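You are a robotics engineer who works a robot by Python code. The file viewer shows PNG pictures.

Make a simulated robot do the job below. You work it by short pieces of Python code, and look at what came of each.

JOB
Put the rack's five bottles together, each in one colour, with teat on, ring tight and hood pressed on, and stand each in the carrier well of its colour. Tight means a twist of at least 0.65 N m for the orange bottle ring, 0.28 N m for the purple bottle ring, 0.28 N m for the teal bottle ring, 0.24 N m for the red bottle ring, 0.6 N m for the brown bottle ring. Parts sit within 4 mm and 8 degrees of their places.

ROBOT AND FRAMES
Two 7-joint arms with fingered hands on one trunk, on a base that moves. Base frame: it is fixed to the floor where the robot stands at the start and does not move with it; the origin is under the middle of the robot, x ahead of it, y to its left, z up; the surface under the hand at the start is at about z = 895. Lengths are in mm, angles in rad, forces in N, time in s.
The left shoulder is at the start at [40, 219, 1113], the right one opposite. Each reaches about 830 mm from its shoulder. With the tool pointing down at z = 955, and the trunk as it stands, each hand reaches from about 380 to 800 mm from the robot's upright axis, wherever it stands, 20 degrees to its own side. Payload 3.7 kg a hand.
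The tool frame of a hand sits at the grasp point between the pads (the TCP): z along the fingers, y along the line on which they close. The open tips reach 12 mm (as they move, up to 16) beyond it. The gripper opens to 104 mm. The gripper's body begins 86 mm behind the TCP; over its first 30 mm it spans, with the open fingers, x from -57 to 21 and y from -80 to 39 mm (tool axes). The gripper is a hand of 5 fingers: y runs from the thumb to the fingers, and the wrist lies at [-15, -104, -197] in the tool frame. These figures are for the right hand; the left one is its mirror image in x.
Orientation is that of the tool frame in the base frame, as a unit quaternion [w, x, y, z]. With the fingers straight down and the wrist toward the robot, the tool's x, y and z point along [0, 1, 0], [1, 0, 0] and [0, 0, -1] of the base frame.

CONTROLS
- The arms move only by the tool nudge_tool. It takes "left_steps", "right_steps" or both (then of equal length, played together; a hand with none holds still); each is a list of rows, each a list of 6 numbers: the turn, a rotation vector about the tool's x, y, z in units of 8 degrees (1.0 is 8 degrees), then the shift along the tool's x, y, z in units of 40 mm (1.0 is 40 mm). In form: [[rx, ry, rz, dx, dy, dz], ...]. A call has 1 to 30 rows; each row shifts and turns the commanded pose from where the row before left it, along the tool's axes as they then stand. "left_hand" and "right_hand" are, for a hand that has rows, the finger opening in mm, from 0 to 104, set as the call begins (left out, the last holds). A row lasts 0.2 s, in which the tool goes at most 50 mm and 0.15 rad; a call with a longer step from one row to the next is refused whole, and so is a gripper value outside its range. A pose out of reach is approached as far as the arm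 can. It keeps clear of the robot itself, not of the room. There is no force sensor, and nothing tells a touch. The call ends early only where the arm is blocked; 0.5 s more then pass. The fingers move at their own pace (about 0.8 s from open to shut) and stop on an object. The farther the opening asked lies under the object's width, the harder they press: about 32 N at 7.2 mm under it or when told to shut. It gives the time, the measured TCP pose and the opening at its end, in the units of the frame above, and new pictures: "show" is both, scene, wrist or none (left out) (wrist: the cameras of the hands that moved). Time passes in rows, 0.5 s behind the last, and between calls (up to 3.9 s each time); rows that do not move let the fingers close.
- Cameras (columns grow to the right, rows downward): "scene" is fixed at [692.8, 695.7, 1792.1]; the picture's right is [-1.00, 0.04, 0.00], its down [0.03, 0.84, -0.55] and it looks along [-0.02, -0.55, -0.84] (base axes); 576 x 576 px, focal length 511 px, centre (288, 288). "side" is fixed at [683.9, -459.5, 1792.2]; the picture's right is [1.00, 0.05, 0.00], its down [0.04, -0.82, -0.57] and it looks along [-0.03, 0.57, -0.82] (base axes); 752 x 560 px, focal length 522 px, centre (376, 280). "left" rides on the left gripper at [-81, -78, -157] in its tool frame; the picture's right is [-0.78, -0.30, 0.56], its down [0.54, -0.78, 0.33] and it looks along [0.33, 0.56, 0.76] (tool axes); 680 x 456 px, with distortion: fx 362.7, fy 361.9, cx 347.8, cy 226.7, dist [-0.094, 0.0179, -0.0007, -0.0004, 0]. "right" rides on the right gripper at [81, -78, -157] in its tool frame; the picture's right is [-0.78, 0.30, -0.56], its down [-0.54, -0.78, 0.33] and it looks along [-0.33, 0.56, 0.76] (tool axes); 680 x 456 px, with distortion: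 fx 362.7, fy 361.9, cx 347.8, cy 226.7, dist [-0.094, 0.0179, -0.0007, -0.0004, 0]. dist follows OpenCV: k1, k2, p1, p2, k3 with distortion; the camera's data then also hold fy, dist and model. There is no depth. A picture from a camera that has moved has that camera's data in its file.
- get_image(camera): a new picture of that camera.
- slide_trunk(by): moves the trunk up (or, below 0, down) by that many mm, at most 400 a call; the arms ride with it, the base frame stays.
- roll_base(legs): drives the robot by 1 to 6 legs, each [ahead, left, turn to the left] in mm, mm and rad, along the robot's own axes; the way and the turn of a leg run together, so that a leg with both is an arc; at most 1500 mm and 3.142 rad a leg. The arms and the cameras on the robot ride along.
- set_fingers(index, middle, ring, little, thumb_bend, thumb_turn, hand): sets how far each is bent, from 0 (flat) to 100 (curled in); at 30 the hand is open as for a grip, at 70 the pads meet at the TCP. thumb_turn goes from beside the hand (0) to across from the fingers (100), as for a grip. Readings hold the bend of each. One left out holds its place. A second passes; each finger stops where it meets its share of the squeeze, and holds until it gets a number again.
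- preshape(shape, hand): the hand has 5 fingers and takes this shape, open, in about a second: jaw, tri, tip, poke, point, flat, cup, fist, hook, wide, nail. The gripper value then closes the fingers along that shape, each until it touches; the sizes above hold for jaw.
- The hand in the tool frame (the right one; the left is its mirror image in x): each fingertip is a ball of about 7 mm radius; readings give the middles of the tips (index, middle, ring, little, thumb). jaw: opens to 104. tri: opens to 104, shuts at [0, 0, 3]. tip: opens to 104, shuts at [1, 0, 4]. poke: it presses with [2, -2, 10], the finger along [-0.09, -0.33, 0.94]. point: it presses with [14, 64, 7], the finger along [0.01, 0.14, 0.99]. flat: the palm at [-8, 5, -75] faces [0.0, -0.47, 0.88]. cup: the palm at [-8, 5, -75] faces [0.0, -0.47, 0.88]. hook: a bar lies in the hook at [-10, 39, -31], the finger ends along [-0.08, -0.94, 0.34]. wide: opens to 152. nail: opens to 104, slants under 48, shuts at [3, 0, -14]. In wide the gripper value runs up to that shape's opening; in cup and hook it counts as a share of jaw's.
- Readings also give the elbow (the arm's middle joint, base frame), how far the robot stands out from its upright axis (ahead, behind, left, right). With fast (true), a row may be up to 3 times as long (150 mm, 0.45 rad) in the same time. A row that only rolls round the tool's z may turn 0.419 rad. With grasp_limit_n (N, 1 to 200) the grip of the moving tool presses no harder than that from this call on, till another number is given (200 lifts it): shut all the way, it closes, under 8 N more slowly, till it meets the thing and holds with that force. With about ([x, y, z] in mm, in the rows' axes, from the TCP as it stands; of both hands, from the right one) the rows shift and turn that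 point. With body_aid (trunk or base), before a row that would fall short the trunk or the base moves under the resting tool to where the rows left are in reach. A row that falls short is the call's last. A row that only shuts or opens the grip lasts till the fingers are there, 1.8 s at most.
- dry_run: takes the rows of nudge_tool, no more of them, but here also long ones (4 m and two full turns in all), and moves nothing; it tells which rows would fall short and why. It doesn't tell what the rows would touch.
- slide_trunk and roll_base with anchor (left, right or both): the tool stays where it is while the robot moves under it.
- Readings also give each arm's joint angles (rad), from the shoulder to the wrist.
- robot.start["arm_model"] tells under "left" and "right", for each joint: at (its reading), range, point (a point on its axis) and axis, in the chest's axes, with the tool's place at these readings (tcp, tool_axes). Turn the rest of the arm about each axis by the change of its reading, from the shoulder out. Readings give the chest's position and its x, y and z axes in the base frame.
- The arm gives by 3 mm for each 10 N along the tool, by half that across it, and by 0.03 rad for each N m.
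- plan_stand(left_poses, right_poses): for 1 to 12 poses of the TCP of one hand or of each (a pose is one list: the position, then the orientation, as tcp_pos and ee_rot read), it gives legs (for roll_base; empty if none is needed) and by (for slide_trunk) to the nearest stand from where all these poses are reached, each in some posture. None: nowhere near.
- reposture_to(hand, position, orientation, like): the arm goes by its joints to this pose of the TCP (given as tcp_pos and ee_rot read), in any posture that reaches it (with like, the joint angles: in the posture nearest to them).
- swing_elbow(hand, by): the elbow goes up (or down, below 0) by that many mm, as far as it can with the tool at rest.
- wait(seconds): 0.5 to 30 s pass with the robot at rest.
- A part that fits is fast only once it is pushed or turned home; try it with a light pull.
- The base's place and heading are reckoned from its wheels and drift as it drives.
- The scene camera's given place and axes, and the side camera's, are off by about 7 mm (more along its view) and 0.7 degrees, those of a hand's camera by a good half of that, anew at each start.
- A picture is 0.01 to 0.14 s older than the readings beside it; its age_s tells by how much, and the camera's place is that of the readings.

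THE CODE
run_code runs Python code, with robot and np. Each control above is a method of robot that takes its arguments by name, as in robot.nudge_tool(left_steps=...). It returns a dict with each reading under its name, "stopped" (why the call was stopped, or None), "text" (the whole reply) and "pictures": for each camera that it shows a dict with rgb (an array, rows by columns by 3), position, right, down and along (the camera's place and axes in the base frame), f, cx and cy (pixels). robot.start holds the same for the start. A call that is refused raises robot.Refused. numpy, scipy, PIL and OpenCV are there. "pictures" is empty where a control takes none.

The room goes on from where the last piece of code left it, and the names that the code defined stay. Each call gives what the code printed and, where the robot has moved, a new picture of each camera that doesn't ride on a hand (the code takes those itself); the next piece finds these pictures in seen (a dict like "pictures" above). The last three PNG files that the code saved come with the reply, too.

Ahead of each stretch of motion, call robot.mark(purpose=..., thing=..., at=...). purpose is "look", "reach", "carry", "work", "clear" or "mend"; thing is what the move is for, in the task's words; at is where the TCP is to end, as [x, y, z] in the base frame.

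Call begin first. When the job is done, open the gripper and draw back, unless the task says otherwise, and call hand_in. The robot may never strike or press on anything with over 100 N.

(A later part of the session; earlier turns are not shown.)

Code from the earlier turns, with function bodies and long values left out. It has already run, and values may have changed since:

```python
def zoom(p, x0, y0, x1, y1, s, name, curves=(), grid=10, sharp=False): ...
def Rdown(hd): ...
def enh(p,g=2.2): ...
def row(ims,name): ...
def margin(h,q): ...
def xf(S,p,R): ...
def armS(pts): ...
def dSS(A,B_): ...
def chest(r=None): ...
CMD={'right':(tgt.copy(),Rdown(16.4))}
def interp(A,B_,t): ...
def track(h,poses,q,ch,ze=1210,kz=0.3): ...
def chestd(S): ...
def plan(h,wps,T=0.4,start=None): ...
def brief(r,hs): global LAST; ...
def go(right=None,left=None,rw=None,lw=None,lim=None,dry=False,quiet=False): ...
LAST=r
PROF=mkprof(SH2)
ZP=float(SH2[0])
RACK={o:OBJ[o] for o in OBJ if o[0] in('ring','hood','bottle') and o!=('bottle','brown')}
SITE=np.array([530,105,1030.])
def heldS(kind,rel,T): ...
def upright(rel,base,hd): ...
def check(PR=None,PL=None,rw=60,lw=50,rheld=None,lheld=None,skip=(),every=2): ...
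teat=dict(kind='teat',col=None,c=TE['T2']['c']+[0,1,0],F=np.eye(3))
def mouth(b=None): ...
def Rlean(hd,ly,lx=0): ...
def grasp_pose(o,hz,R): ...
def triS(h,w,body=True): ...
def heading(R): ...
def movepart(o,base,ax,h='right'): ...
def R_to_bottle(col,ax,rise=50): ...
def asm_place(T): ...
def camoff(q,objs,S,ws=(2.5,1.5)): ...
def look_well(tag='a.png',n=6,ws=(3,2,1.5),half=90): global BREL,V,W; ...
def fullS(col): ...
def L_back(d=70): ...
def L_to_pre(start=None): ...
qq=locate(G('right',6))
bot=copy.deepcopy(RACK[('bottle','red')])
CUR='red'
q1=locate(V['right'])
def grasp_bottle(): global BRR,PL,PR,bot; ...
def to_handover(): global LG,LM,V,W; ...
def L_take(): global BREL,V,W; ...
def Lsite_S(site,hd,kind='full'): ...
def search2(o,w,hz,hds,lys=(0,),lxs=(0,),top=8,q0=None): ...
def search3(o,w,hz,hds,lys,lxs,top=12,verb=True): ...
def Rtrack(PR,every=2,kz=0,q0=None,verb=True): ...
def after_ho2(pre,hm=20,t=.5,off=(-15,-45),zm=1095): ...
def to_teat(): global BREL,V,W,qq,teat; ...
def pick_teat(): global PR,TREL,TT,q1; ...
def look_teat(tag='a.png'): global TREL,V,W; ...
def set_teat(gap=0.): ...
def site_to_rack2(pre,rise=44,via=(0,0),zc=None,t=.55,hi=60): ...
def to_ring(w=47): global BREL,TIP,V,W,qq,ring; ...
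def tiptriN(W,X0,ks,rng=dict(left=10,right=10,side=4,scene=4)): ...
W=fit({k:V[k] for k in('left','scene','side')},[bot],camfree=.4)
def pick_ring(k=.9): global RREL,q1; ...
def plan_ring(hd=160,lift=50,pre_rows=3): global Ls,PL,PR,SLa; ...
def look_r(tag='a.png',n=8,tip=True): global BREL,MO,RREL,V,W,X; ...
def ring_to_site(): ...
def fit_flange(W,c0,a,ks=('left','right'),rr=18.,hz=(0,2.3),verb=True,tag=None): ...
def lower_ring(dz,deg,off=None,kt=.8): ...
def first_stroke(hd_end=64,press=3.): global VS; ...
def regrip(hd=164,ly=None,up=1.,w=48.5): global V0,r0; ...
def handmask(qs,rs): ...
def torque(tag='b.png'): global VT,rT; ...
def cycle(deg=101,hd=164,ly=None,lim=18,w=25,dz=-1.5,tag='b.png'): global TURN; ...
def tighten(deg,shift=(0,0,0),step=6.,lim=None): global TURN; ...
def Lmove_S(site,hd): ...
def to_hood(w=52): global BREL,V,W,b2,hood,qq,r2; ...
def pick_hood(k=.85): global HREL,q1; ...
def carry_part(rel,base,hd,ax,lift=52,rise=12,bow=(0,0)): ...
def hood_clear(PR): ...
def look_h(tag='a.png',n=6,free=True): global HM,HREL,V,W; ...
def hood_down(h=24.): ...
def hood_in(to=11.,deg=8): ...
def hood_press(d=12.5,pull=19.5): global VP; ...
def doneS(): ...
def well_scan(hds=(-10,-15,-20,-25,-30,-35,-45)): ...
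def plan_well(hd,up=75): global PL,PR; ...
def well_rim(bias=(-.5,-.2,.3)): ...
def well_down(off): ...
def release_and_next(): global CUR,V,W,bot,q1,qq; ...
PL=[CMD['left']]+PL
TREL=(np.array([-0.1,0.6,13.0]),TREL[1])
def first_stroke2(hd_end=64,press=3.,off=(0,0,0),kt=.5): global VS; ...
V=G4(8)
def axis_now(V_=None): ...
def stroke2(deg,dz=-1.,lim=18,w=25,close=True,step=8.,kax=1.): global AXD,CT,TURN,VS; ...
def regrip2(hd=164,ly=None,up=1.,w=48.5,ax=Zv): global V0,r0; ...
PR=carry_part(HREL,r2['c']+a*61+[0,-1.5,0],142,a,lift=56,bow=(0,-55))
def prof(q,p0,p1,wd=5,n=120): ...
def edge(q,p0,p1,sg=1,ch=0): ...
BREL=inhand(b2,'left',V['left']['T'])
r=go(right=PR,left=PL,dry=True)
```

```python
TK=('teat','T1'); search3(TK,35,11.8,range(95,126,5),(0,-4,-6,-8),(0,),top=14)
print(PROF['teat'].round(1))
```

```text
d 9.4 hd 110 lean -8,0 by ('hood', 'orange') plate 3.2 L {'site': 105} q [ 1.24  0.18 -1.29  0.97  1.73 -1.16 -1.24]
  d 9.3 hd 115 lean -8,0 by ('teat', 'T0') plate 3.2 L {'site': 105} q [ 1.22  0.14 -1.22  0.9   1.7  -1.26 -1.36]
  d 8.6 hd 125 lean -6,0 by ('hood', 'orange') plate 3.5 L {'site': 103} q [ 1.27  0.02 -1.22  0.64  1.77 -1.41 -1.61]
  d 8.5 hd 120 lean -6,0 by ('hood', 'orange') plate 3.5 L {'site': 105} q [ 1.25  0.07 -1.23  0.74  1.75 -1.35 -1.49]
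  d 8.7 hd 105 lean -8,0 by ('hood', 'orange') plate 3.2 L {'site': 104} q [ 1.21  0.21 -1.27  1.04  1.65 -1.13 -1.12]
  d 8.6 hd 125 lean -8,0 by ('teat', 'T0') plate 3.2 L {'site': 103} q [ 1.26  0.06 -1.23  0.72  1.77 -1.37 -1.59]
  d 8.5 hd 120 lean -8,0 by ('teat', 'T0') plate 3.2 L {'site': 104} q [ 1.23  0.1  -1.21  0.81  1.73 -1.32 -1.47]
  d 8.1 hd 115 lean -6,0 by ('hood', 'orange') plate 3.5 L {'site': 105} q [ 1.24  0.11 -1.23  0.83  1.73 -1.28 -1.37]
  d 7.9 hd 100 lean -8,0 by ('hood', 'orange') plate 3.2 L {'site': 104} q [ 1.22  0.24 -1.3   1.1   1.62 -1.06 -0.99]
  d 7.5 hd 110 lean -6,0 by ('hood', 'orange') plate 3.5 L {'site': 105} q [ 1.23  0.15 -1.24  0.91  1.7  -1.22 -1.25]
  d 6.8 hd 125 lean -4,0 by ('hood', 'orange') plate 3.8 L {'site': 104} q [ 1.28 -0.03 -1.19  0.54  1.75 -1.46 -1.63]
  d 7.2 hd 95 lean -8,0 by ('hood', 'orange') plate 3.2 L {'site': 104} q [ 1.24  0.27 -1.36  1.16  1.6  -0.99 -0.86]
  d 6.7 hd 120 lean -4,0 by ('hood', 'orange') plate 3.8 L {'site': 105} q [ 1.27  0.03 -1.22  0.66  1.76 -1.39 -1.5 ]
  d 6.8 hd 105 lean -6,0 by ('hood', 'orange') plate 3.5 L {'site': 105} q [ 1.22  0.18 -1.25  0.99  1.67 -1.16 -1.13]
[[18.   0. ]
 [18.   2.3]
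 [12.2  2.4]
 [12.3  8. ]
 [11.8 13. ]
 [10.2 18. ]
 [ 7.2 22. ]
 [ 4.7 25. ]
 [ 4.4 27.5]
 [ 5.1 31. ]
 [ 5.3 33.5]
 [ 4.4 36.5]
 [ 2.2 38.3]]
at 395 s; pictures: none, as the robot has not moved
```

```python
Ls=upright(BREL,SITE,-120); GT=grasp_pose(TK,11.8,Rlean(107,-7,0)); pre=(GT[0]+[0,0,48],GT[1])
def pathscore(PR,PL,rw=72,lw=54,lheld=None,rheld=None,skip=()):
    n=max(len(PR),len(PL)); PR=list(PR)+[PR[-1]]*(n-len(PR)); PL=list(PL)+[PL[-1]]*(n-len(PL))
    qR=np.array(LAST['right_joint angles']);qL=np.array(LAST['left_joint angles']); ch=chest(); o=[]
    for i in range(n):
        q0=qR; Q,eR,ptR=track('right',[PR[i]],qR,ch,kz=0); qR=Q[-1]; Q,eL,ptL=track('left',[PL[i]],qL,ch,kz=0); qL=Q[-1]
        SR=np.vstack([xf(triS('right',rw),*PR[i]),armS(ptR)[-9:]]); SL=np.vstack([xf(triS('left',lw),*PL[i]),armS(ptL)[-9:]]+([heldS(*lheld,PL[i])] if lheld else []))
        o.append([dSS(SR,SL),np.abs(qR-q0).max(),margin('right',qR),qR[5],max(eR,eL),chestd(SR)])
    o=np.array(o); return dict(n=n,RL=round(o[4:,0].min(),1),dq=round(o[:,1].max(),2),mg=round(o[:,2].min(),2),q6=round(o[:,3].max(),2),e=round(o[:,4].max(),1),ch=round(o[:,5].min()),q=qR.round(2))
for hm,t,off,zm in ((32,.62,(-8,-8),1080),(32,.62,(-10,-50),1080),(45,.62,(0,-60),1080),(45,.7,(0,-70),1070),(60,.62,(0,-60),1085),(60,.7,(0,-50),1070),(80,.62,(0,-60),1085)):
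    PR,PL=after_ho2(pre,hm,t,off,zm); PL=[CMD['left']]+PL
    print(hm,t,off,zm,pathscore(PR,PL,lheld=('bottle',BREL)))
```

```text
32 0.62 (-8, -8) 1080 {'n': 26, 'RL': np.float64(-23.0), 'dq': np.float64(0.33), 'mg': np.float64(0.24), 'q6': np.float64(-0.47), 'e': np.float64(0.0), 'ch': 53, 'q': array([ 1.48,  0.23, -1.63,  1.04,  2.07, -1.03, -1.17])}
32 0.62 (-10, -50) 1080 {'n': 26, 'RL': np.float64(0.6), 'dq': np.float64(0.34), 'mg': np.float64(0.23), 'q6': np.float64(-0.47), 'e': np.float64(0.0), 'ch': 53, 'q': array([ 1.5 ,  0.23, -1.66,  1.04,  2.1 , -1.01, -1.18])}
45 0.62 (0, -60) 1080 {'n': 25, 'RL': np.float64(5.3), 'dq': np.float64(0.35), 'mg': np.float64(0.24), 'q6': np.float64(-0.47), 'e': np.float64(0.0), 'ch': 53, 'q': array([ 1.54,  0.22, -1.75,  1.04,  2.19, -0.98, -1.21])}
45 0.7 (0, -70) 1070 {'n': 26, 'RL': np.float64(6.4), 'dq': np.float64(0.36), 'mg': np.float64(0.24), 'q6': np.float64(-0.47), 'e': np.float64(0.0), 'ch': 53, 'q': array([ 1.53,  0.23, -1.71,  1.04,  2.15, -0.99, -1.19])}
60 0.62 (0, -60) 1085 {'n': 24, 'RL': np.float64(8.2), 'dq': np.float64(0.34), 'mg': np.float64(0.24), 'q6': np.float64(-0.47), 'e': np.float64(0.0), 'ch': 53, 'q': array([ 1.59,  0.21, -1.84,  1.04,  2.29, -0.94, -1.24])}
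60 0.7 (0, -50) 1070 {'n': 24, 'RL': np.float64(5.6), 'dq': np.float64(0.32), 'mg': np.float64(0.25), 'q6': np.float64(-0.47), 'e': np.float64(0.0), 'ch': 53, 'q': array([ 1.56,  0.22, -1.79,  1.04,  2.24, -0.96, -1.22])}
80 0.62 (0, -60) 1085 {'n': 24, 'RL': np.float64(13.0), 'dq': np.float64(0.37), 'mg': np.float64(0.14), 'q6': np.float64(-0.2), 'e': np.float64(0.0), 'ch': 52, 'q': array([ 1.65,  0.19, -1.97,  1.04,  2.44, -0.89, -1.3 ])}
at 395 s; pictures: none, as the robot has not moved
```

```python
for hm,t,off,zm in ((62,.62,(-10,-70),1085),(65,.62,(-5,-70),1090),(65,.55,(-10,-60),1095),(68,.62,(-10,-65),1085)):
    PR,PL=after_ho2(pre,hm,t,off,zm); PL=[CMD['left']]+PL
    print(hm,t,off,zm,pathscore(PR,PL,lheld=('bottle',BREL)))
PR,PL=after_ho2(pre,62,.62,(-10,-70),1085); PL=[CMD['left']]+PL
check(PR,PL,rw=72,lw=54,lheld=('bottle',BREL))
```

```text
62 0.62 (-10, -70) 1085 {'n': 24, 'RL': np.float64(11.6), 'dq': np.float64(0.35), 'mg': np.float64(0.24), 'q6': np.float64(-0.47), 'e': np.float64(0.0), 'ch': 52, 'q': array([ 1.59,  0.21, -1.85,  1.04,  2.31, -0.93, -1.25])}
65 0.62 (-5, -70) 1090 {'n': 24, 'RL': np.float64(10.6), 'dq': np.float64(0.29), 'mg': np.float64(0.24), 'q6': np.float64(-0.45), 'e': np.float64(0.0), 'ch': 52, 'q': array([ 1.6 ,  0.21, -1.87,  1.04,  2.33, -0.93, -1.26])}
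65 0.55 (-10, -60) 1095 {'n': 24, 'RL': np.float64(11.7), 'dq': np.float64(0.37), 'mg': np.float64(0.24), 'q6': np.float64(-0.43), 'e': np.float64(0.0), 'ch': 52, 'q': array([ 1.61,  0.21, -1.89,  1.04,  2.34, -0.92, -1.26])}
68 0.62 (-10, -65) 1085 {'n': 24, 'RL': np.float64(11.3), 'dq': np.float64(0.29), 'mg': np.float64(0.24), 'q6': np.float64(-0.44), 'e': np.float64(0.0), 'ch': 52, 'q': array([ 1.61,  0.21, -1.88,  1.04,  2.34, -0.92, -1.26])}
24 rows
  R-L [3, 3, 3, 8, 16, 19, 17, 13, 12, 15, 18, 22, 27, 38, 51, 63, 68, 68, 75, 84, 97, 106, 110, 111]
  R-rack [162, 162, 163, 167, 170, 167, 162, 157, 153, 148, 144, 140, 136, 131, 126, 120, 107, 91, 73, 57, 42, 31, 27, 27]
  L-rack 141  disp 53  chest 52  mgR 24  mgL 38  ikerr 0
  end R [ 1.59  0.21 -1.85  1.04  2.31 -0.93 -1.25] [ 525. -329. 1230.] L [ 1.2   1.21 -1.26  1.81  2.42 -0.96 -0.04] [ 257.  424. 1186.]
at 395 s; pictures: none, as the robot has not moved
```

```python
PR,PL=after_ho2(pre,64,.62,(-10,-70),1085); PL=[CMD['left']]+PL
r=go(right=PR,left=PL,dry=True); assert 'every row is in reach' in r['text']
to_teat()
d_=teat['c']-qq['position']; tz=qq['position']+d_*(ZP-qq['position'][2])/d_[2]; print(tz,RACK[TK]['c'])
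```

```text
every row is in reach
left fingertips at the last pose, as now bent (base frame): [[554.0, 86.0, 1085.0], [559.0, 95.0, 1071.0], [557.0, 166.0, 1094.0], [562.0, 176.0, 1089.0], [503.0, 121.0, 1079.0]]
right fingertips at the last pose, as now bent (base frame): [[677.0, 18.0, 963.0], [694.0, 23.0, 965.0], [711.0, -9.0, 1037.0], [722.0, -8.0, 1042.0], [703.0, -41.0, 965.0]]
t400.6 R tcp [695.0, -9.6, 967.9] err [ 1.3  3.4 -1.1] mrad [ 0. -1. -1.] w 73.7 q [ 1.56  0.22 -1.79  1.06  2.23 -0.95 -1.21] el [ 522. -332. 1220.] z1228.9 
t400.6 L tcp [531.0, 108.5, 1079.4] err [-0.5  0.6  0.5] mrad [-4. -1. -2.] w 42.1 q [ 1.19  1.22 -1.25  1.82  2.41 -0.96 -0.04] el [ 256.  424. 1189.] z1228.9 
locate n 653 cost/n 0.033 true-read [ 0.8 -0.9 -0.5] true-cmd [ 1.   2.2 -0.9] mrad [ 0.3 -3.5 -3.6]
teat None c [694.1 -13.6 904.5] axis [0. 0. 1.] moved [-0.2 -0.1 -0.7 -0.2  0.1] sd [0.3 0.5 0.9 0.4 0.4] n {'right': 103}
  cost/n 0.116 cam off {'right': [0.0, -0.0]}
bottle purple c [ 527.6  103.1 1032.7] axis [0.03 0.02 1.  ] moved [-0.9 -0.6  1.5 -0.5  1.9] sd [0.3 0.3 0.3 0.4 0.2] n {'left': 197, 'scene': 42, 'side': 115}
  cost/n 0.072 cam off {'left': [0.1, -0.5], 'scene': [0.1, 0.8], 'side': [-0.5, -0.6]}
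BREL [35.4 -1.  32. ] [-0.8   0.01 -0.6 ] mouth [ 530.37  105.41 1133.92]
[693.88 -13.99 905.24] [694.39 -13.47 905.24]
at 401 s; pictures: scene, side, a.png
```

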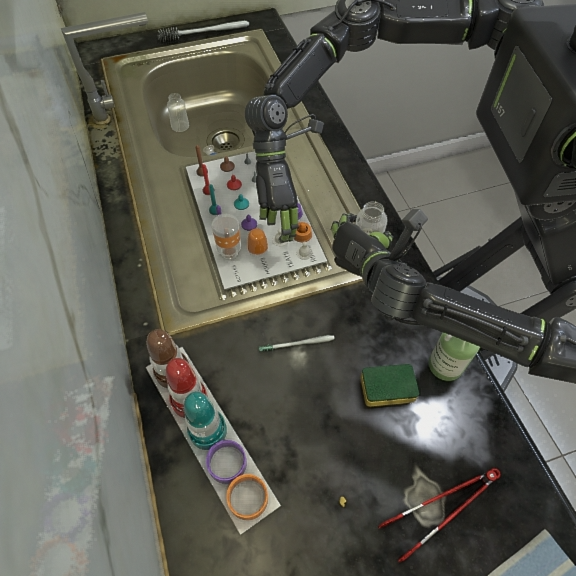

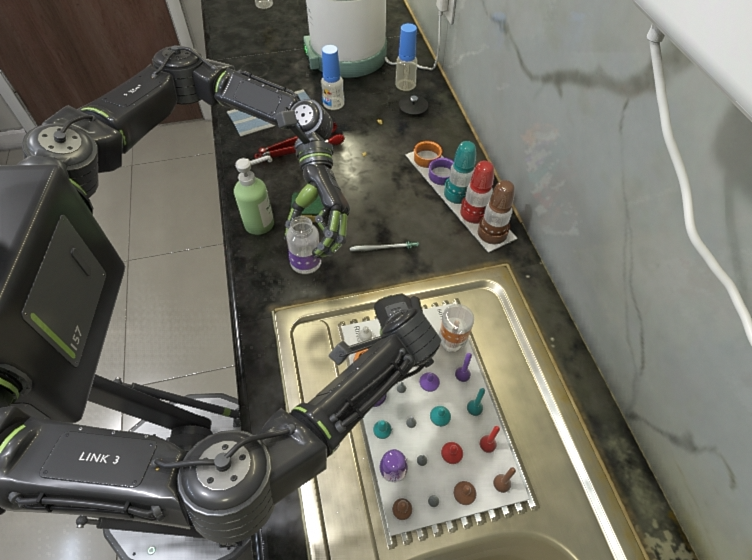

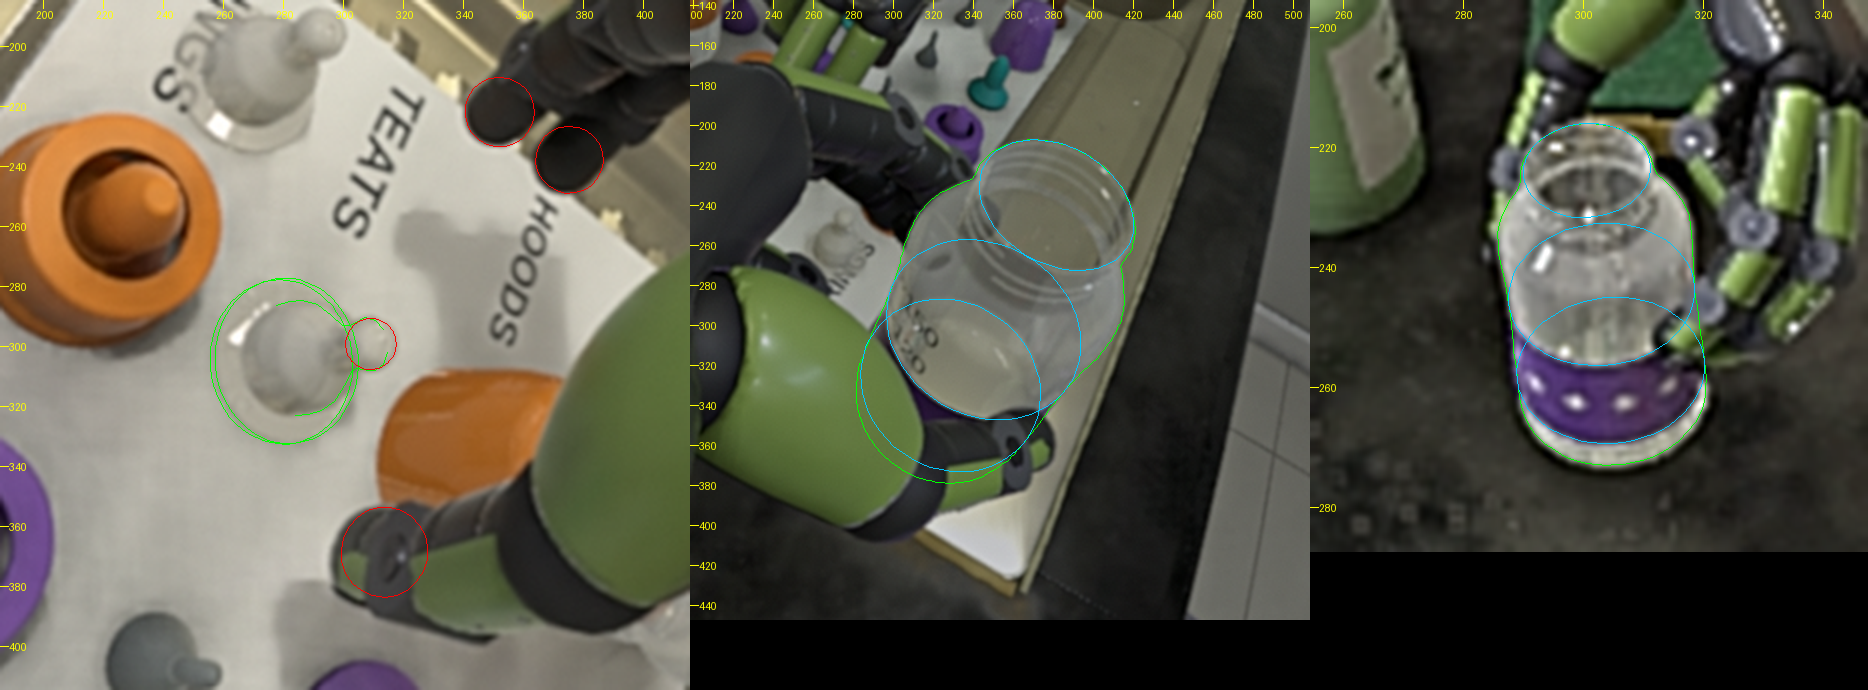

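```python
teat['c']=tz; pick_teat()
print('height from TCP',q1['T'][0][2]-ZP, 'expected rel',(q1['T'][1].T@(tz-q1['T'][0])).round(1))
```

```text
t402.3 R tcp [695.2, -12.1, 919.9] err [ 2.6  3.2 -0.5] mrad [ 2. -1. -1.] w 36.7 q [ 1.49  0.2  -1.83  1.    2.24 -0.89 -1.29] el [ 522. -325. 1197.] z1226.4 
t403.6 R tcp [695.3, -12.6, 920.1] err [ 2.7  2.7 -0.3] mrad [ 3. -3. -5.] w 16.8 q [ 1.49  0.2  -1.83  1.01  2.24 -0.89 -1.29] el [ 522. -325. 1197.] z1226.4 
   tips [9.2, 15.3, 5.0] [-8.8, 13.8, 4.4] [0.0, -15.6, 2.7] [63.0, 65.0, 99.0, 100.0, 63.0, 100.0]
locate n 583 cost/n 0.033 true-read [ 0.2 -0.5 -0.2] true-cmd [ 2.1  2.7 -0.6] mrad [ 2.1 -4.  -5.2]
teat None c [693.1 -13.7 905.2] axis [-0.01  0.01  1.  ] moved [-0.9  0.5 -0.  -0.7 -0.5] sd [0.4 0.6 0.8 0.8 0.7] n {'right': 84}
  cost/n 0.13 cam off {'right': [0.0, 0.0]}
TREL [ 3.7 -0.7 14.2] [-0.12  0.02 -0.99]
height from TCP 14.551179915991156 expected rel [ 3.  -1.1 14.3]
at 404 s; pictures: scene, side, a.png
```

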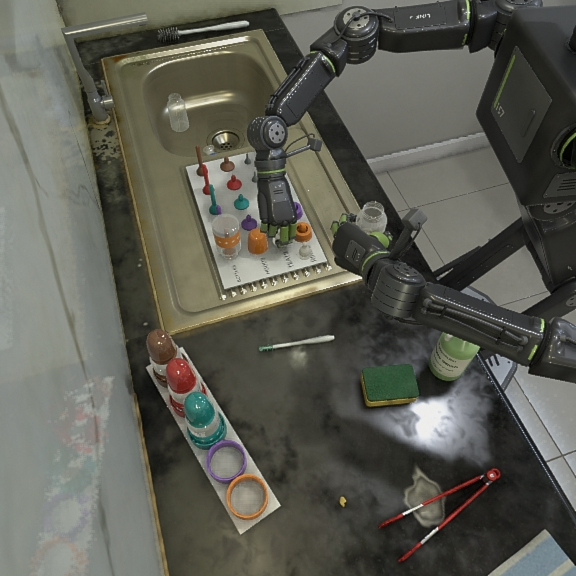

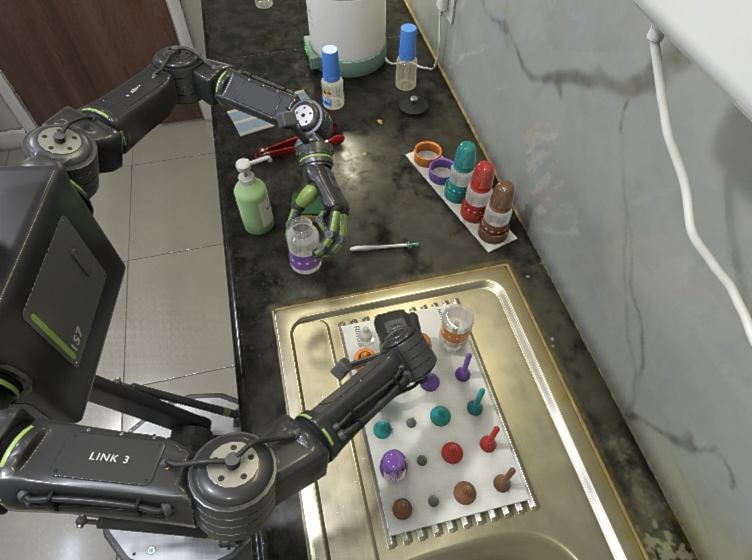

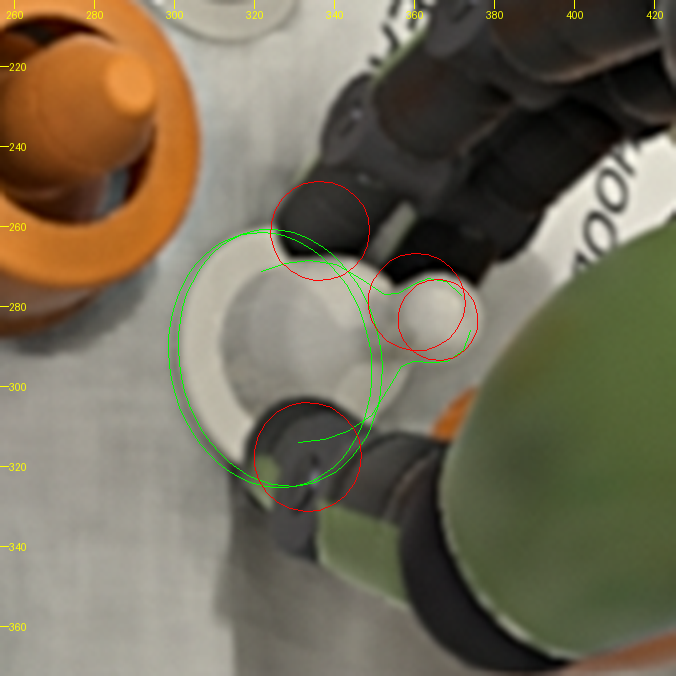

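```python
PR=carry_part(TREL,mouth()+[-.8,-2.2,11],104,bot['F'][:,2],lift=62,bow=(15,-25))
r_=Rtrack(PR,verb=False); print(r_); check(PR,None,rw=22,lw=54,rheld=('teat',TREL),lheld=('bottle',BREL))
print([ (T[0]+T[1]@TREL[0]-mouth()).round().tolist() for T in PR[-8:]])
```

```text
(np.float64(0.09958726972325893), np.float64(0.4600162662112992), np.float64(6.603169510284219e-09), array([ 2.06,  0.06, -1.78,  1.44,  2.31, -0.86, -0.53]), array([ 488.29, -283.7 , 1373.56]), np.float64(-0.8618729563540439))
14 rows
  R-L [131, 126, 118, 109, 97, 84, 75, 68, 57, 43, 22, 6, -3, -6]
  R-rack [-17, -15, -3, 24, 57, 91, 125, 157, 183, 202, 217, 227, 230, 231]
  L-rack 143  disp 53  chest 112  mgR 46  mgL 44  ikerr 0
  end R [ 2.06  0.06 -1.78  1.44  2.31 -0.86 -0.53] [ 488. -284. 1374.] L [ 1.21  1.21 -1.27  1.81  2.42 -0.96 -0.04] [ 257.  424. 1186.]
[[129.0, -109.0, -59.0], [111.0, -98.0, -25.0], [88.0, -80.0, 0.0], [59.0, -56.0, 14.0], [32.0, -33.0, 19.0], [13.0, -15.0, 17.0], [3.0, -6.0, 13.0], [-1.0, -2.0, 11.0]]
at 404 s; pictures: none, as the robot has not moved
```

```python
robot.mark(purpose='carry',thing='teat for the '+CUR+' bottle',at=PR[-1][0].tolist())
go(right=PR); brief(LAST,['left']); look_teat()
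```

```text
t406.8 R tcp [531.7, 108.2, 1158.3] err [ 0.   3.8 -1.1] mrad [-0. -2.  1.] w 16.9 q [ 2.06  0.05 -1.78  1.44  2.31 -0.85 -0.53] el [ 483. -282. 1375.] z1229.2 
t406.8 L tcp [531.1, 106.9, 1081.0] err [-0.4 -1.   2.1] mrad [-3.  2. -3.] w 42.0 q [ 1.19  1.21 -1.25  1.82  2.41 -0.96 -0.03] el [ 254.  423. 1188.] z1229.2 
teat None c [ 529.7  108.5 1144. ] axis [-0.01 -0.04  1.  ] moved [-0.1  0.3  0.9  3.5 -1.7] sd [0.3 0.3 0.3 0.6 0.5] n {'scene': 11, 'side': 9, 'left': 13, 'right': 81}
bottle purple c [ 527.8  101.7 1033.4] axis [0.02 0.04 1.  ] moved [-0.2 -0.6  0.7 -1.  -0.1] sd [0.2 0.2 0.3 0.1 0.1] n {'scene': 27, 'side': 82, 'left': 101, 'right': 256}
  cost/n 0.083 cam off {'scene': [0.6, 0.0], 'side': [-0.9, -1.1], 'left': [0.0, -0.5], 'right': [-0.0, 0.3]}
teat-mouth [-0.1  2.9  9.4] TREL [ 2.8  0.6 13.4] [-0.08 -0.03 -1.  ]
at 407 s; pictures: scene, side, a.png
```

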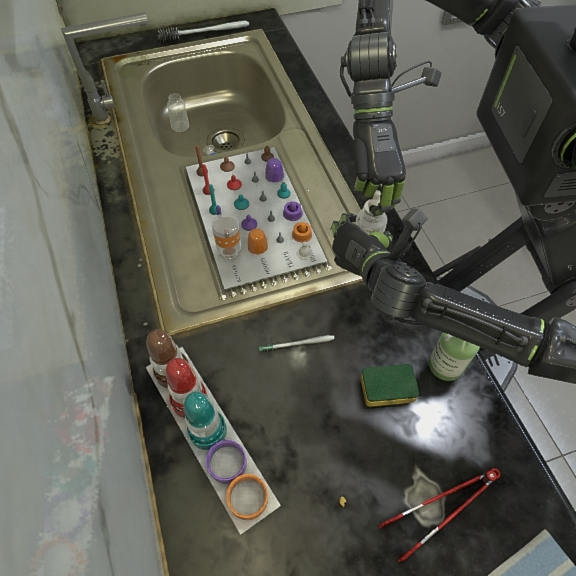

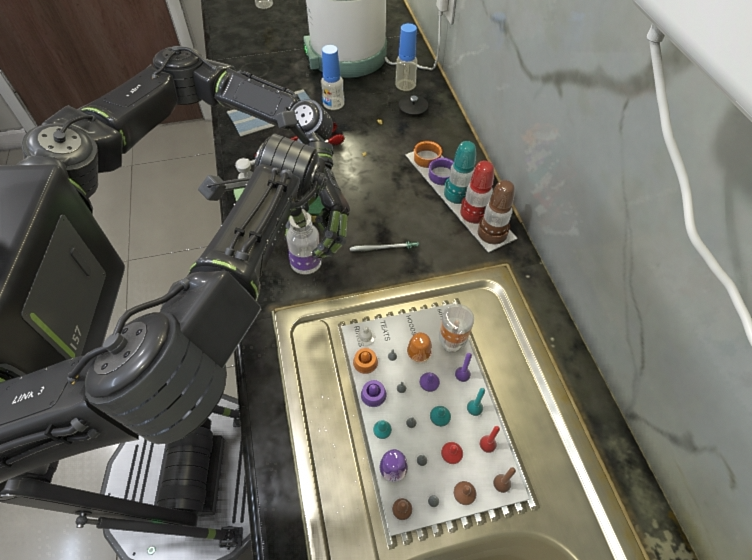

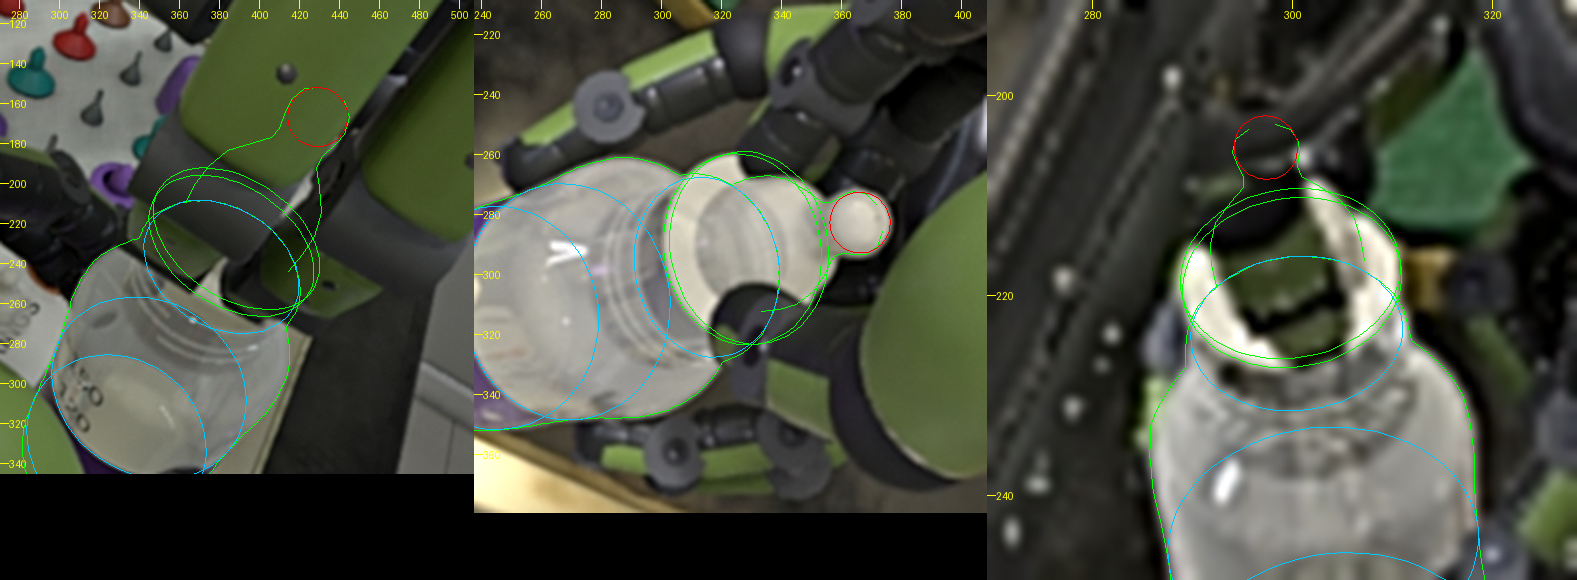

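```python
a=bot['F'][:,2]; at=teat['F'][:,2]; T=movepart(teat,mouth()+a*(-.5),at+(a-at)*.75)
robot.mark(purpose='carry',thing='teat for the '+CUR+' bottle',at=T[0].tolist())
go(right=plan('right',[(T[0]+a*4.5,T[1],20),(T[0],T[1],12)],T=.2)); brief(LAST,['left']); look_teat()
a=bot['F'][:,2]; fc=fit_flange(W,mouth()+a,a,ks=('left','right','side'),hz=(0,.8),rr=17.9); print(fc-mouth())
row([zoom(enh(V['right'],1.2),270,230,400,350,6,None,[],grid=20),zoom(enh(V['left'],1.8),330,190,450,310,6,None,[],grid=20)],'b.png')
```

```text
t408.0 R tcp [530.9, 106.3, 1148.7] err [-1.2  3.9 -1. ] mrad [ 0. -2.  0.] w 16.8 q [ 2.06  0.02 -1.79  1.4   2.32 -0.9  -0.53] el [ 485. -274. 1376.] z1229.2 
t408.0 L tcp [531.1, 106.9, 1080.7] err [-0.4 -1.   1.8] mrad [-3.  2. -3.] w 42.0 q [ 1.19  1.21 -1.25  1.82  2.41 -0.96 -0.03] el [ 254.  423. 1188.] z1229.2 
teat None c [ 529.8  105.9 1135.2] axis [-0.  0.  1.] moved [-0.3 -0.   0.1  0.8 -0.8] sd [0.3 0.4 0.6 0.6 0.5] n {'scene': 9, 'side': 10, 'left': 0, 'right': 82}
bottle purple c [ 528.5  102.3 1032.4] axis [0.01 0.03 1.  ] moved [ 0.3  0.1 -0.9  0.4 -0.6] sd [0.2 0.2 0.4 0.2 0.1] n {'scene': 21, 'side': 82, 'left': 85, 'right': 226}
  cost/n 0.072 cam off {'scene': [0.4, -0.0], 'side': [-0.6, -0.9], 'left': [-0.4, -0.5], 'right': [-0.4, 0.0]}
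teat-mouth [0.1 0.7 1.6] TREL [ 2.7  0.8 13.3] [-0.06 -0.04 -1.  ]
flange [ 529.7  105.8 1134.8] n [0, 40, 10] cost/n 0.033 sd [0.31 0.53 1.03]
[-0.    0.62  1.12]
at 408 s; pictures: scene, side, a.png, b.png
```

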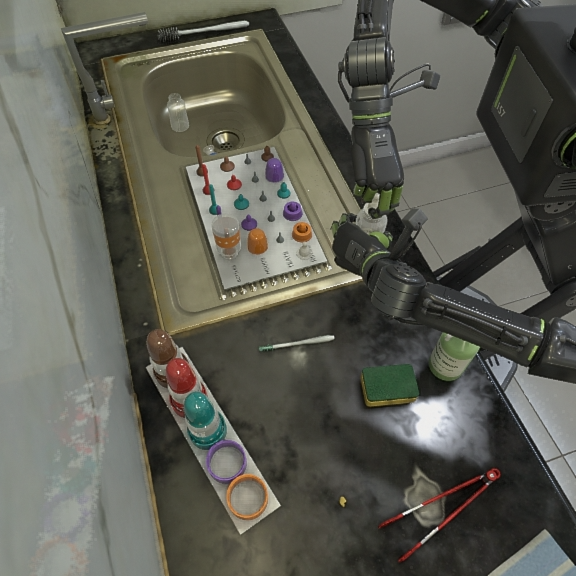

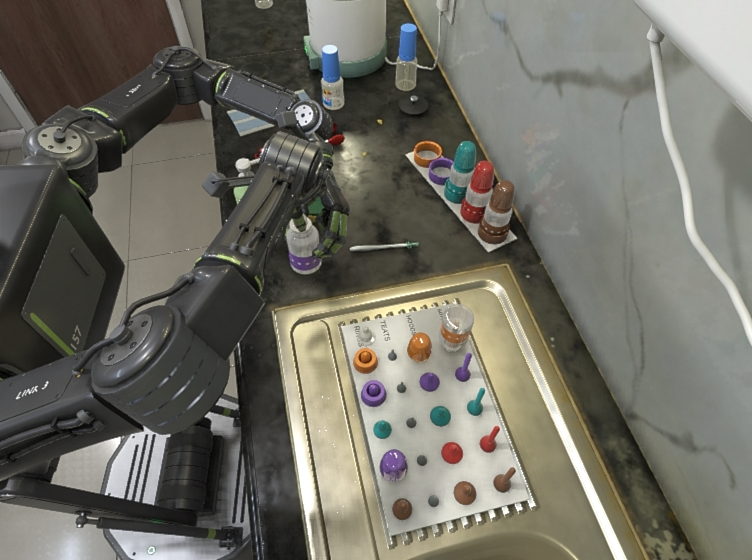

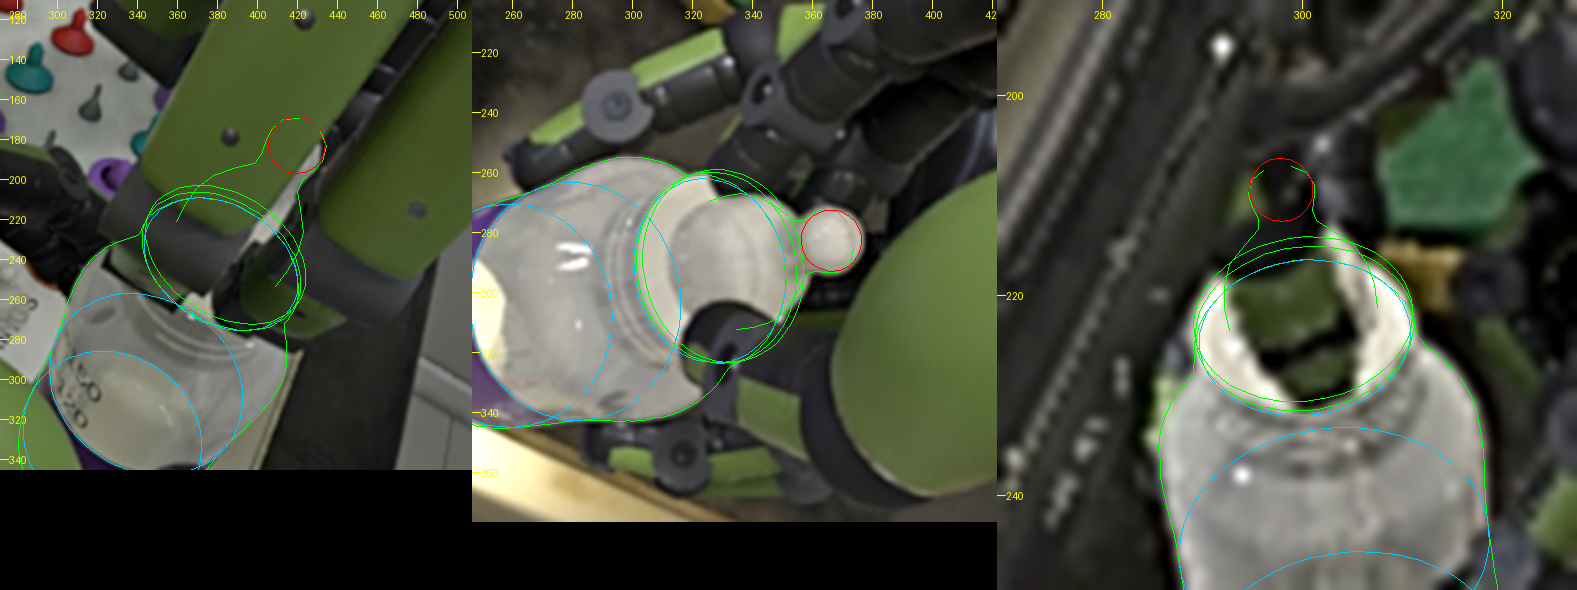

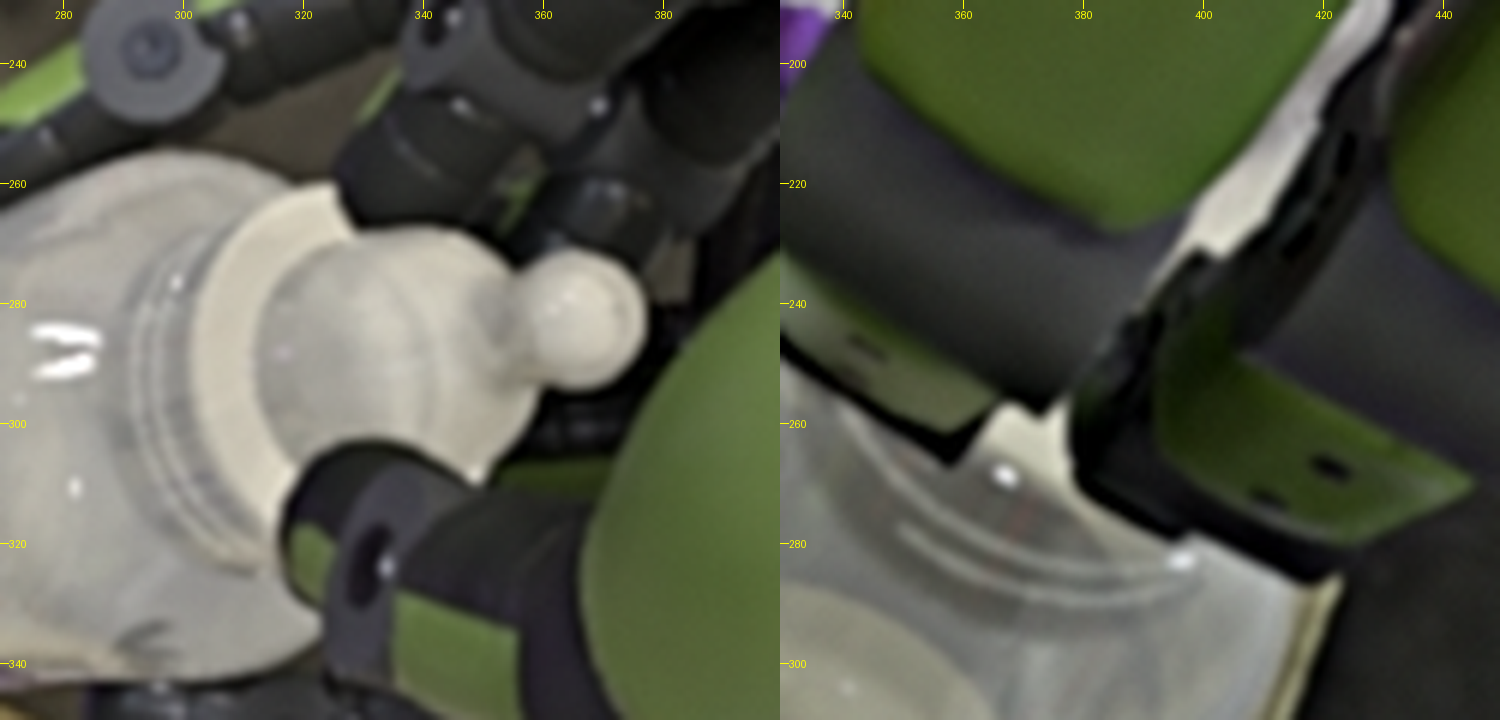

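```python
RK=('ring','purple'); SLA={'site':Lsite_S(SITE,-120,'bottle')[0]}
search3(RK,48,12.5,range(40,121,8),(-8,-12,-15),(0,),top=14)
```

```text
d 12.1 hd 56 lean -8,0 by ('ring', 'orange') plate 4.0 L {'site': 152} q [ 1.27  0.58 -1.53  1.73  0.95 -0.92  0.37]
  d 10.0 hd 48 lean -12,0 by peg plate 3.4 L {'site': 132} q [ 1.29  0.54 -1.58  1.78  0.76 -1.03  0.63]
  d 11.0 hd 56 lean -12,0 by ('ring', 'orange') plate 3.4 L {'site': 148} q [ 1.28  0.57 -1.56  1.77  0.85 -0.94  0.43]
  d 9.4 hd 48 lean -8,0 by peg plate 4.0 L {'site': 139} q [ 1.28  0.56 -1.55  1.76  0.84 -0.99  0.58]
  d 10.4 hd 48 lean -15,0 by peg plate 3.0 L {'site': 127} q [ 1.3   0.53 -1.6   1.8   0.7  -1.07  0.65]
  d 10.2 hd 56 lean -15,0 by ('ring', 'orange') plate 3.0 L {'site': 144} q [ 1.29  0.56 -1.58  1.79  0.78 -0.97  0.47]
  d 7.2 hd 64 lean -8,0 by ('ring', 'orange') plate 4.0 L {'site': 151} q [ 1.26  0.59 -1.51  1.7   1.08 -0.87  0.14]
  d 6.0 hd 64 lean -12,0 by ('ring', 'orange') plate 3.4 L {'site': 147} q [ 1.27  0.59 -1.54  1.74  0.97 -0.88  0.21]
  d 6.0 hd 40 lean -15,0 by peg plate 3.0 L {'site': 106} q [ 1.29  0.49 -1.6   1.8   0.65 -1.17  0.81]
  d 5.1 hd 40 lean -12,0 by peg plate 3.4 L {'site': 111} q [ 1.28  0.51 -1.58  1.79  0.69 -1.13  0.79]
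  d 5.2 hd 64 lean -15,0 by ('ring', 'orange') plate 3.0 L {'site': 144} q [ 1.28  0.58 -1.56  1.77  0.89 -0.89  0.26]
  d 4.1 hd 40 lean -8,0 by peg plate 4.0 L {'site': 119} q [ 1.28  0.53 -1.56  1.77  0.76 -1.07  0.77]
  d 3.0 hd 72 lean -8,0 by ('ring', 'orange') plate 4.0 L {'site': 150} q [ 1.26  0.59 -1.49  1.65  1.23 -0.84 -0.11]
  d 1.9 hd 72 lean -12,0 by ('ring', 'orange') plate 3.4 L {'site': 147} q [ 1.27  0.6  -1.52  1.7   1.12 -0.83 -0.04]
at 408 s; pictures: none, as the robot has not moved
```

```python
GR=grasp_pose(RK,12.2,Rlean(54,-12,0)); pre=(GR[0]+[0,0,45],GR[1]); PR=site_to_rack2(pre,rise=50,via=(0,-20))
r_=Rtrack(PR,verb=False); print(r_); check(PR,None,rw=47,lw=54,lheld=('bottle',BREL))
tS=np.array([[*(mouth()+[0,0,z]),r] for z,r in ((8,13),(18,9),(26,6),(33,6))]); ct=[round(dSS(xf(triS('right',47),*T),tS)) for T in PR]; print('teat',ct)
ps=pathscore(PR,[CMD['left']],47,lheld=('bottle',BREL)); print(ps)
assert min(ct)>=5 and r_[2]<.1 and r_[5]<-.4 and ps['RL']>12 and r_[1]>.12
to_ring()
```

```text
(np.float64(0.4459906220324827), np.float64(0.04999999999999982), np.float64(45.72293810563841), array([ 2.07,  0.26, -2.48,  1.82,  0.92, -0.39,  1.17]), array([ 493.97, -354.01, 1364.29]), np.float64(-0.1893019706195997))
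18 rows
  R-L [8, 8, 11, 22, 37, 42, 45, 63, 89, 102, 106, 112, 126, 140, 147, 149, 149, 148]
  R-rack [223, 223, 228, 240, 255, 260, 255, 246, 236, 214, 184, 151, 117, 89, 63, 42, 30, 26]
  L-rack 143  disp 53  chest 99  mgR 5  mgL 45  ikerr 46
  end R [ 2.07  0.26 -2.48  1.82  0.92 -0.39  1.17] [ 494. -354. 1364.] L [ 1.19  1.21 -1.25  1.81  2.41 -0.95 -0.04] [ 257.  425. 1186.]
teat [7, 7, 8, 13, 16, 12, 20, 49, 82, 105, 118, 135, 152, 168, 164, 163, 164, 165]
{'n': 18, 'RL': np.float64(36.6), 'dq': np.float64(0.45), 'mg': np.float64(0.05), 'q6': np.float64(-0.19), 'e': np.float64(45.7), 'ch': 99, 'q': array([ 2.07,  0.26, -2.48,  1.82,  0.92, -0.39,  1.17])}
Traceback (most recent call last):
  File "code233", line 5, in <module>
    assert min(ct)>=5 and r_[2]<.1 and r_[5]<-.4 and ps['RL']>12 and r_[1]>.12
           ^^^^^^^^^^^^^^^^^^^^^^^^^^^^^^^^^^^^^^^^^^^^^^^^^^^^^^^^^^^^^^^^^^^
AssertionError
at 408 s; pictures: none, as the robot has not moved
```

```python
def site_to_rack3(pre,rise=50,via=(0,0),zc=None,t=.55,tr=.55,hi=60,tr2=1.,lean_late=False):
    p,R=CMD['right']; up=(p+[0,0,rise],R); m_=interp(up,pre,t); Rm=interp(up,pre,tr)[1]; R2=interp(up,pre,tr2)[1]
    if lean_late: Rm=Rdown(heading(Rm))
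    return [CMD['right']]*2+plan('right',[(up[0],R,100),(np.r_[m_[0][:2]+via,zc or up[0][2]-10],Rm,210),(pre[0]+[0,0,hi],R2,210),(pre[0],pre[1],120)])
for ly in (-12,-6,0):
  for kw in (dict(via=(0,-20)),dict(via=(0,-20),tr=.2,tr2=.8),dict(via=(0,-20),tr=1.,lean_late=True),dict(via=(10,-20),t=.7,zc=1140,tr=.6,lean_late=True),dict(via=(10,-20),t=.7,zc=1140,tr=1.,lean_late=True)):
    GR=grasp_pose(RK,12.2,Rlean(54,ly,0)); pre=(GR[0]+[0,0,45],GR[1]); PR=site_to_rack3(pre,**kw)
    print(ly,kw,pathscore(PR+[GR],[CMD['left']],47,lheld=('bottle',BREL)))
```

```text
-12 {'via': (0, -20)} {'n': 19, 'RL': np.float64(36.6), 'dq': np.float64(0.45), 'mg': np.float64(0.05), 'q6': np.float64(-0.19), 'e': np.float64(45.7), 'ch': 99, 'q': array([ 1.92,  0.29, -2.43,  1.77,  0.76, -0.45,  1.22])}
-12 {'via': (0, -20), 'tr': 0.2, 'tr2': 0.8} {'n': 18, 'RL': np.float64(37.4), 'dq': np.float64(0.51), 'mg': np.float64(0.05), 'q6': np.float64(-0.23), 'e': np.float64(18.0), 'ch': 114, 'q': array([ 1.9 ,  0.31, -2.4 ,  1.77,  0.79, -0.47,  1.18])}
-12 {'via': (0, -20), 'tr': 1.0, 'lean_late': True} {'n': 21, 'RL': np.float64(38.2), 'dq': np.float64(0.32), 'mg': np.float64(0.05), 'q6': np.float64(0.3), 'e': np.float64(210.1), 'ch': 61, 'q': array([ 2.24, -0.08, -2.52,  1.9 ,  2.8 ,  0.3 , -0.39])}
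-12 {'via': (10, -20), 't': 0.7, 'zc': 1140, 'tr': 0.6, 'lean_late': True} {'n': 18, 'RL': np.float64(35.1), 'dq': np.float64(0.46), 'mg': np.float64(0.05), 'q6': np.float64(-0.21), 'e': np.float64(23.8), 'ch': 107, 'q': array([ 1.88,  0.32, -2.38,  1.77,  0.8 , -0.48,  1.15])}
-12 {'via': (10, -20), 't': 0.7, 'zc': 1140, 'tr': 1.0, 'lean_late': True} {'n': 20, 'RL': np.float64(34.7), 'dq': np.float64(0.37), 'mg': np.float64(0.05), 'q6': np.float64(0.33), 'e': np.float64(238.9), 'ch': 45, 'q': array([ 2.24, -0.09, -2.52,  1.9 ,  2.79,  0.3 , -0.38])}
-6 {'via': (0, -20)} {'n': 18, 'RL': np.float64(37.6), 'dq': np.float64(0.31), 'mg': np.float64(0.05), 'q6': np.float64(-0.15), 'e': np.float64(46.4), 'ch': 110, 'q': array([ 1.9 ,  0.33, -2.42,  1.72,  0.96, -0.33,  1.06])}
-6 {'via': (0, -20), 'tr': 0.2, 'tr2': 0.8} {'n': 18, 'RL': np.float64(37.5), 'dq': np.float64(0.41), 'mg': np.float64(0.05), 'q6': np.float64(-0.17), 'e': np.float64(24.8), 'ch': 114, 'q': array([ 1.91,  0.32, -2.43,  1.72,  0.95, -0.33,  1.07])}
-6 {'via': (0, -20), 'tr': 1.0, 'lean_late': True} {'n': 21, 'RL': np.float64(38.2), 'dq': np.float64(0.4), 'mg': np.float64(0.05), 'q6': np.float64(-0.09), 'e': np.float64(76.4), 'ch': 103, 'q': array([ 1.91,  0.32, -2.43,  1.72,  0.95, -0.33,  1.07])}
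-6 {'via': (10, -20), 't': 0.7, 'zc': 1140, 'tr': 0.6, 'lean_late': True} {'n': 18, 'RL': np.float64(35.0), 'dq': np.float64(0.35), 'mg': np.float64(0.05), 'q6': np.float64(-0.14), 'e': np.float64(53.7), 'ch': 109, 'q': array([ 1.9 ,  0.33, -2.42,  1.72,  0.96, -0.34,  1.05])}
-6 {'via': (10, -20), 't': 0.7, 'zc': 1140, 'tr': 1.0, 'lean_late': True} {'n': 20, 'RL': np.float64(34.7), 'dq': np.float64(0.31), 'mg': np.float64(0.05), 'q6': np.float64(0.22), 'e': np.float64(189.4), 'ch': 79, 'q': array([ 2.2 , -0.  , -2.52,  1.84,  2.47,  0.22, -0.08])}
0 {'via': (0, -20)} {'n': 18, 'RL': np.float64(37.6), 'dq': np.float64(0.31), 'mg': np.float64(0.05), 'q6': np.float64(0.11), 'e': np.float64(142.4), 'ch': 114, 'q': array([ 2.11,  0.11, -2.52,  1.72,  2.04,  0.11,  0.3 ])}
0 {'via': (0, -20), 'tr': 0.2, 'tr2': 0.8} {'n': 18, 'RL': np.float64(37.5), 'dq': np.float64(0.32), 'mg': np.float64(0.05), 'q6': np.float64(0.11), 'e': np.float64(139.9), 'ch': 114, 'q': array([ 2.1 ,  0.11, -2.52,  1.72,  2.05,  0.11,  0.29])}
0 {'via': (0, -20), 'tr': 1.0, 'lean_late': True} {'n': 21, 'RL': np.float64(38.2), 'dq': np.float64(0.31), 'mg': np.float64(0.05), 'q6': np.float64(0.1), 'e': np.float64(134.1), 'ch': 112, 'q': array([ 2.1 ,  0.12, -2.52,  1.73,  2.07,  0.1 ,  0.25])}
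0 {'via': (10, -20), 't': 0.7, 'zc': 1140, 'tr': 0.6, 'lean_late': True} {'n': 18, 'RL': np.float64(35.1), 'dq': np.float64(0.31), 'mg': np.float64(0.05), 'q6': np.float64(0.11), 'e': np.float64(141.5), 'ch': 114, 'q': array([ 2.11,  0.11, -2.52,  1.72,  2.04,  0.11,  0.3 ])}
0 {'via': (10, -20), 't': 0.7, 'zc': 1140, 'tr': 1.0, 'lean_late': True} {'n': 20, 'RL': np.float64(34.7), 'dq': np.float64(0.31), 'mg': np.float64(0.05), 'q6': np.float64(0.1), 'e': np.float64(134.0), 'ch': 114, 'q': array([ 2.1 ,  0.12, -2.52,  1.73,  2.07,  0.1 ,  0.25])}
at 408 s; pictures: none, as the robot has not moved
```

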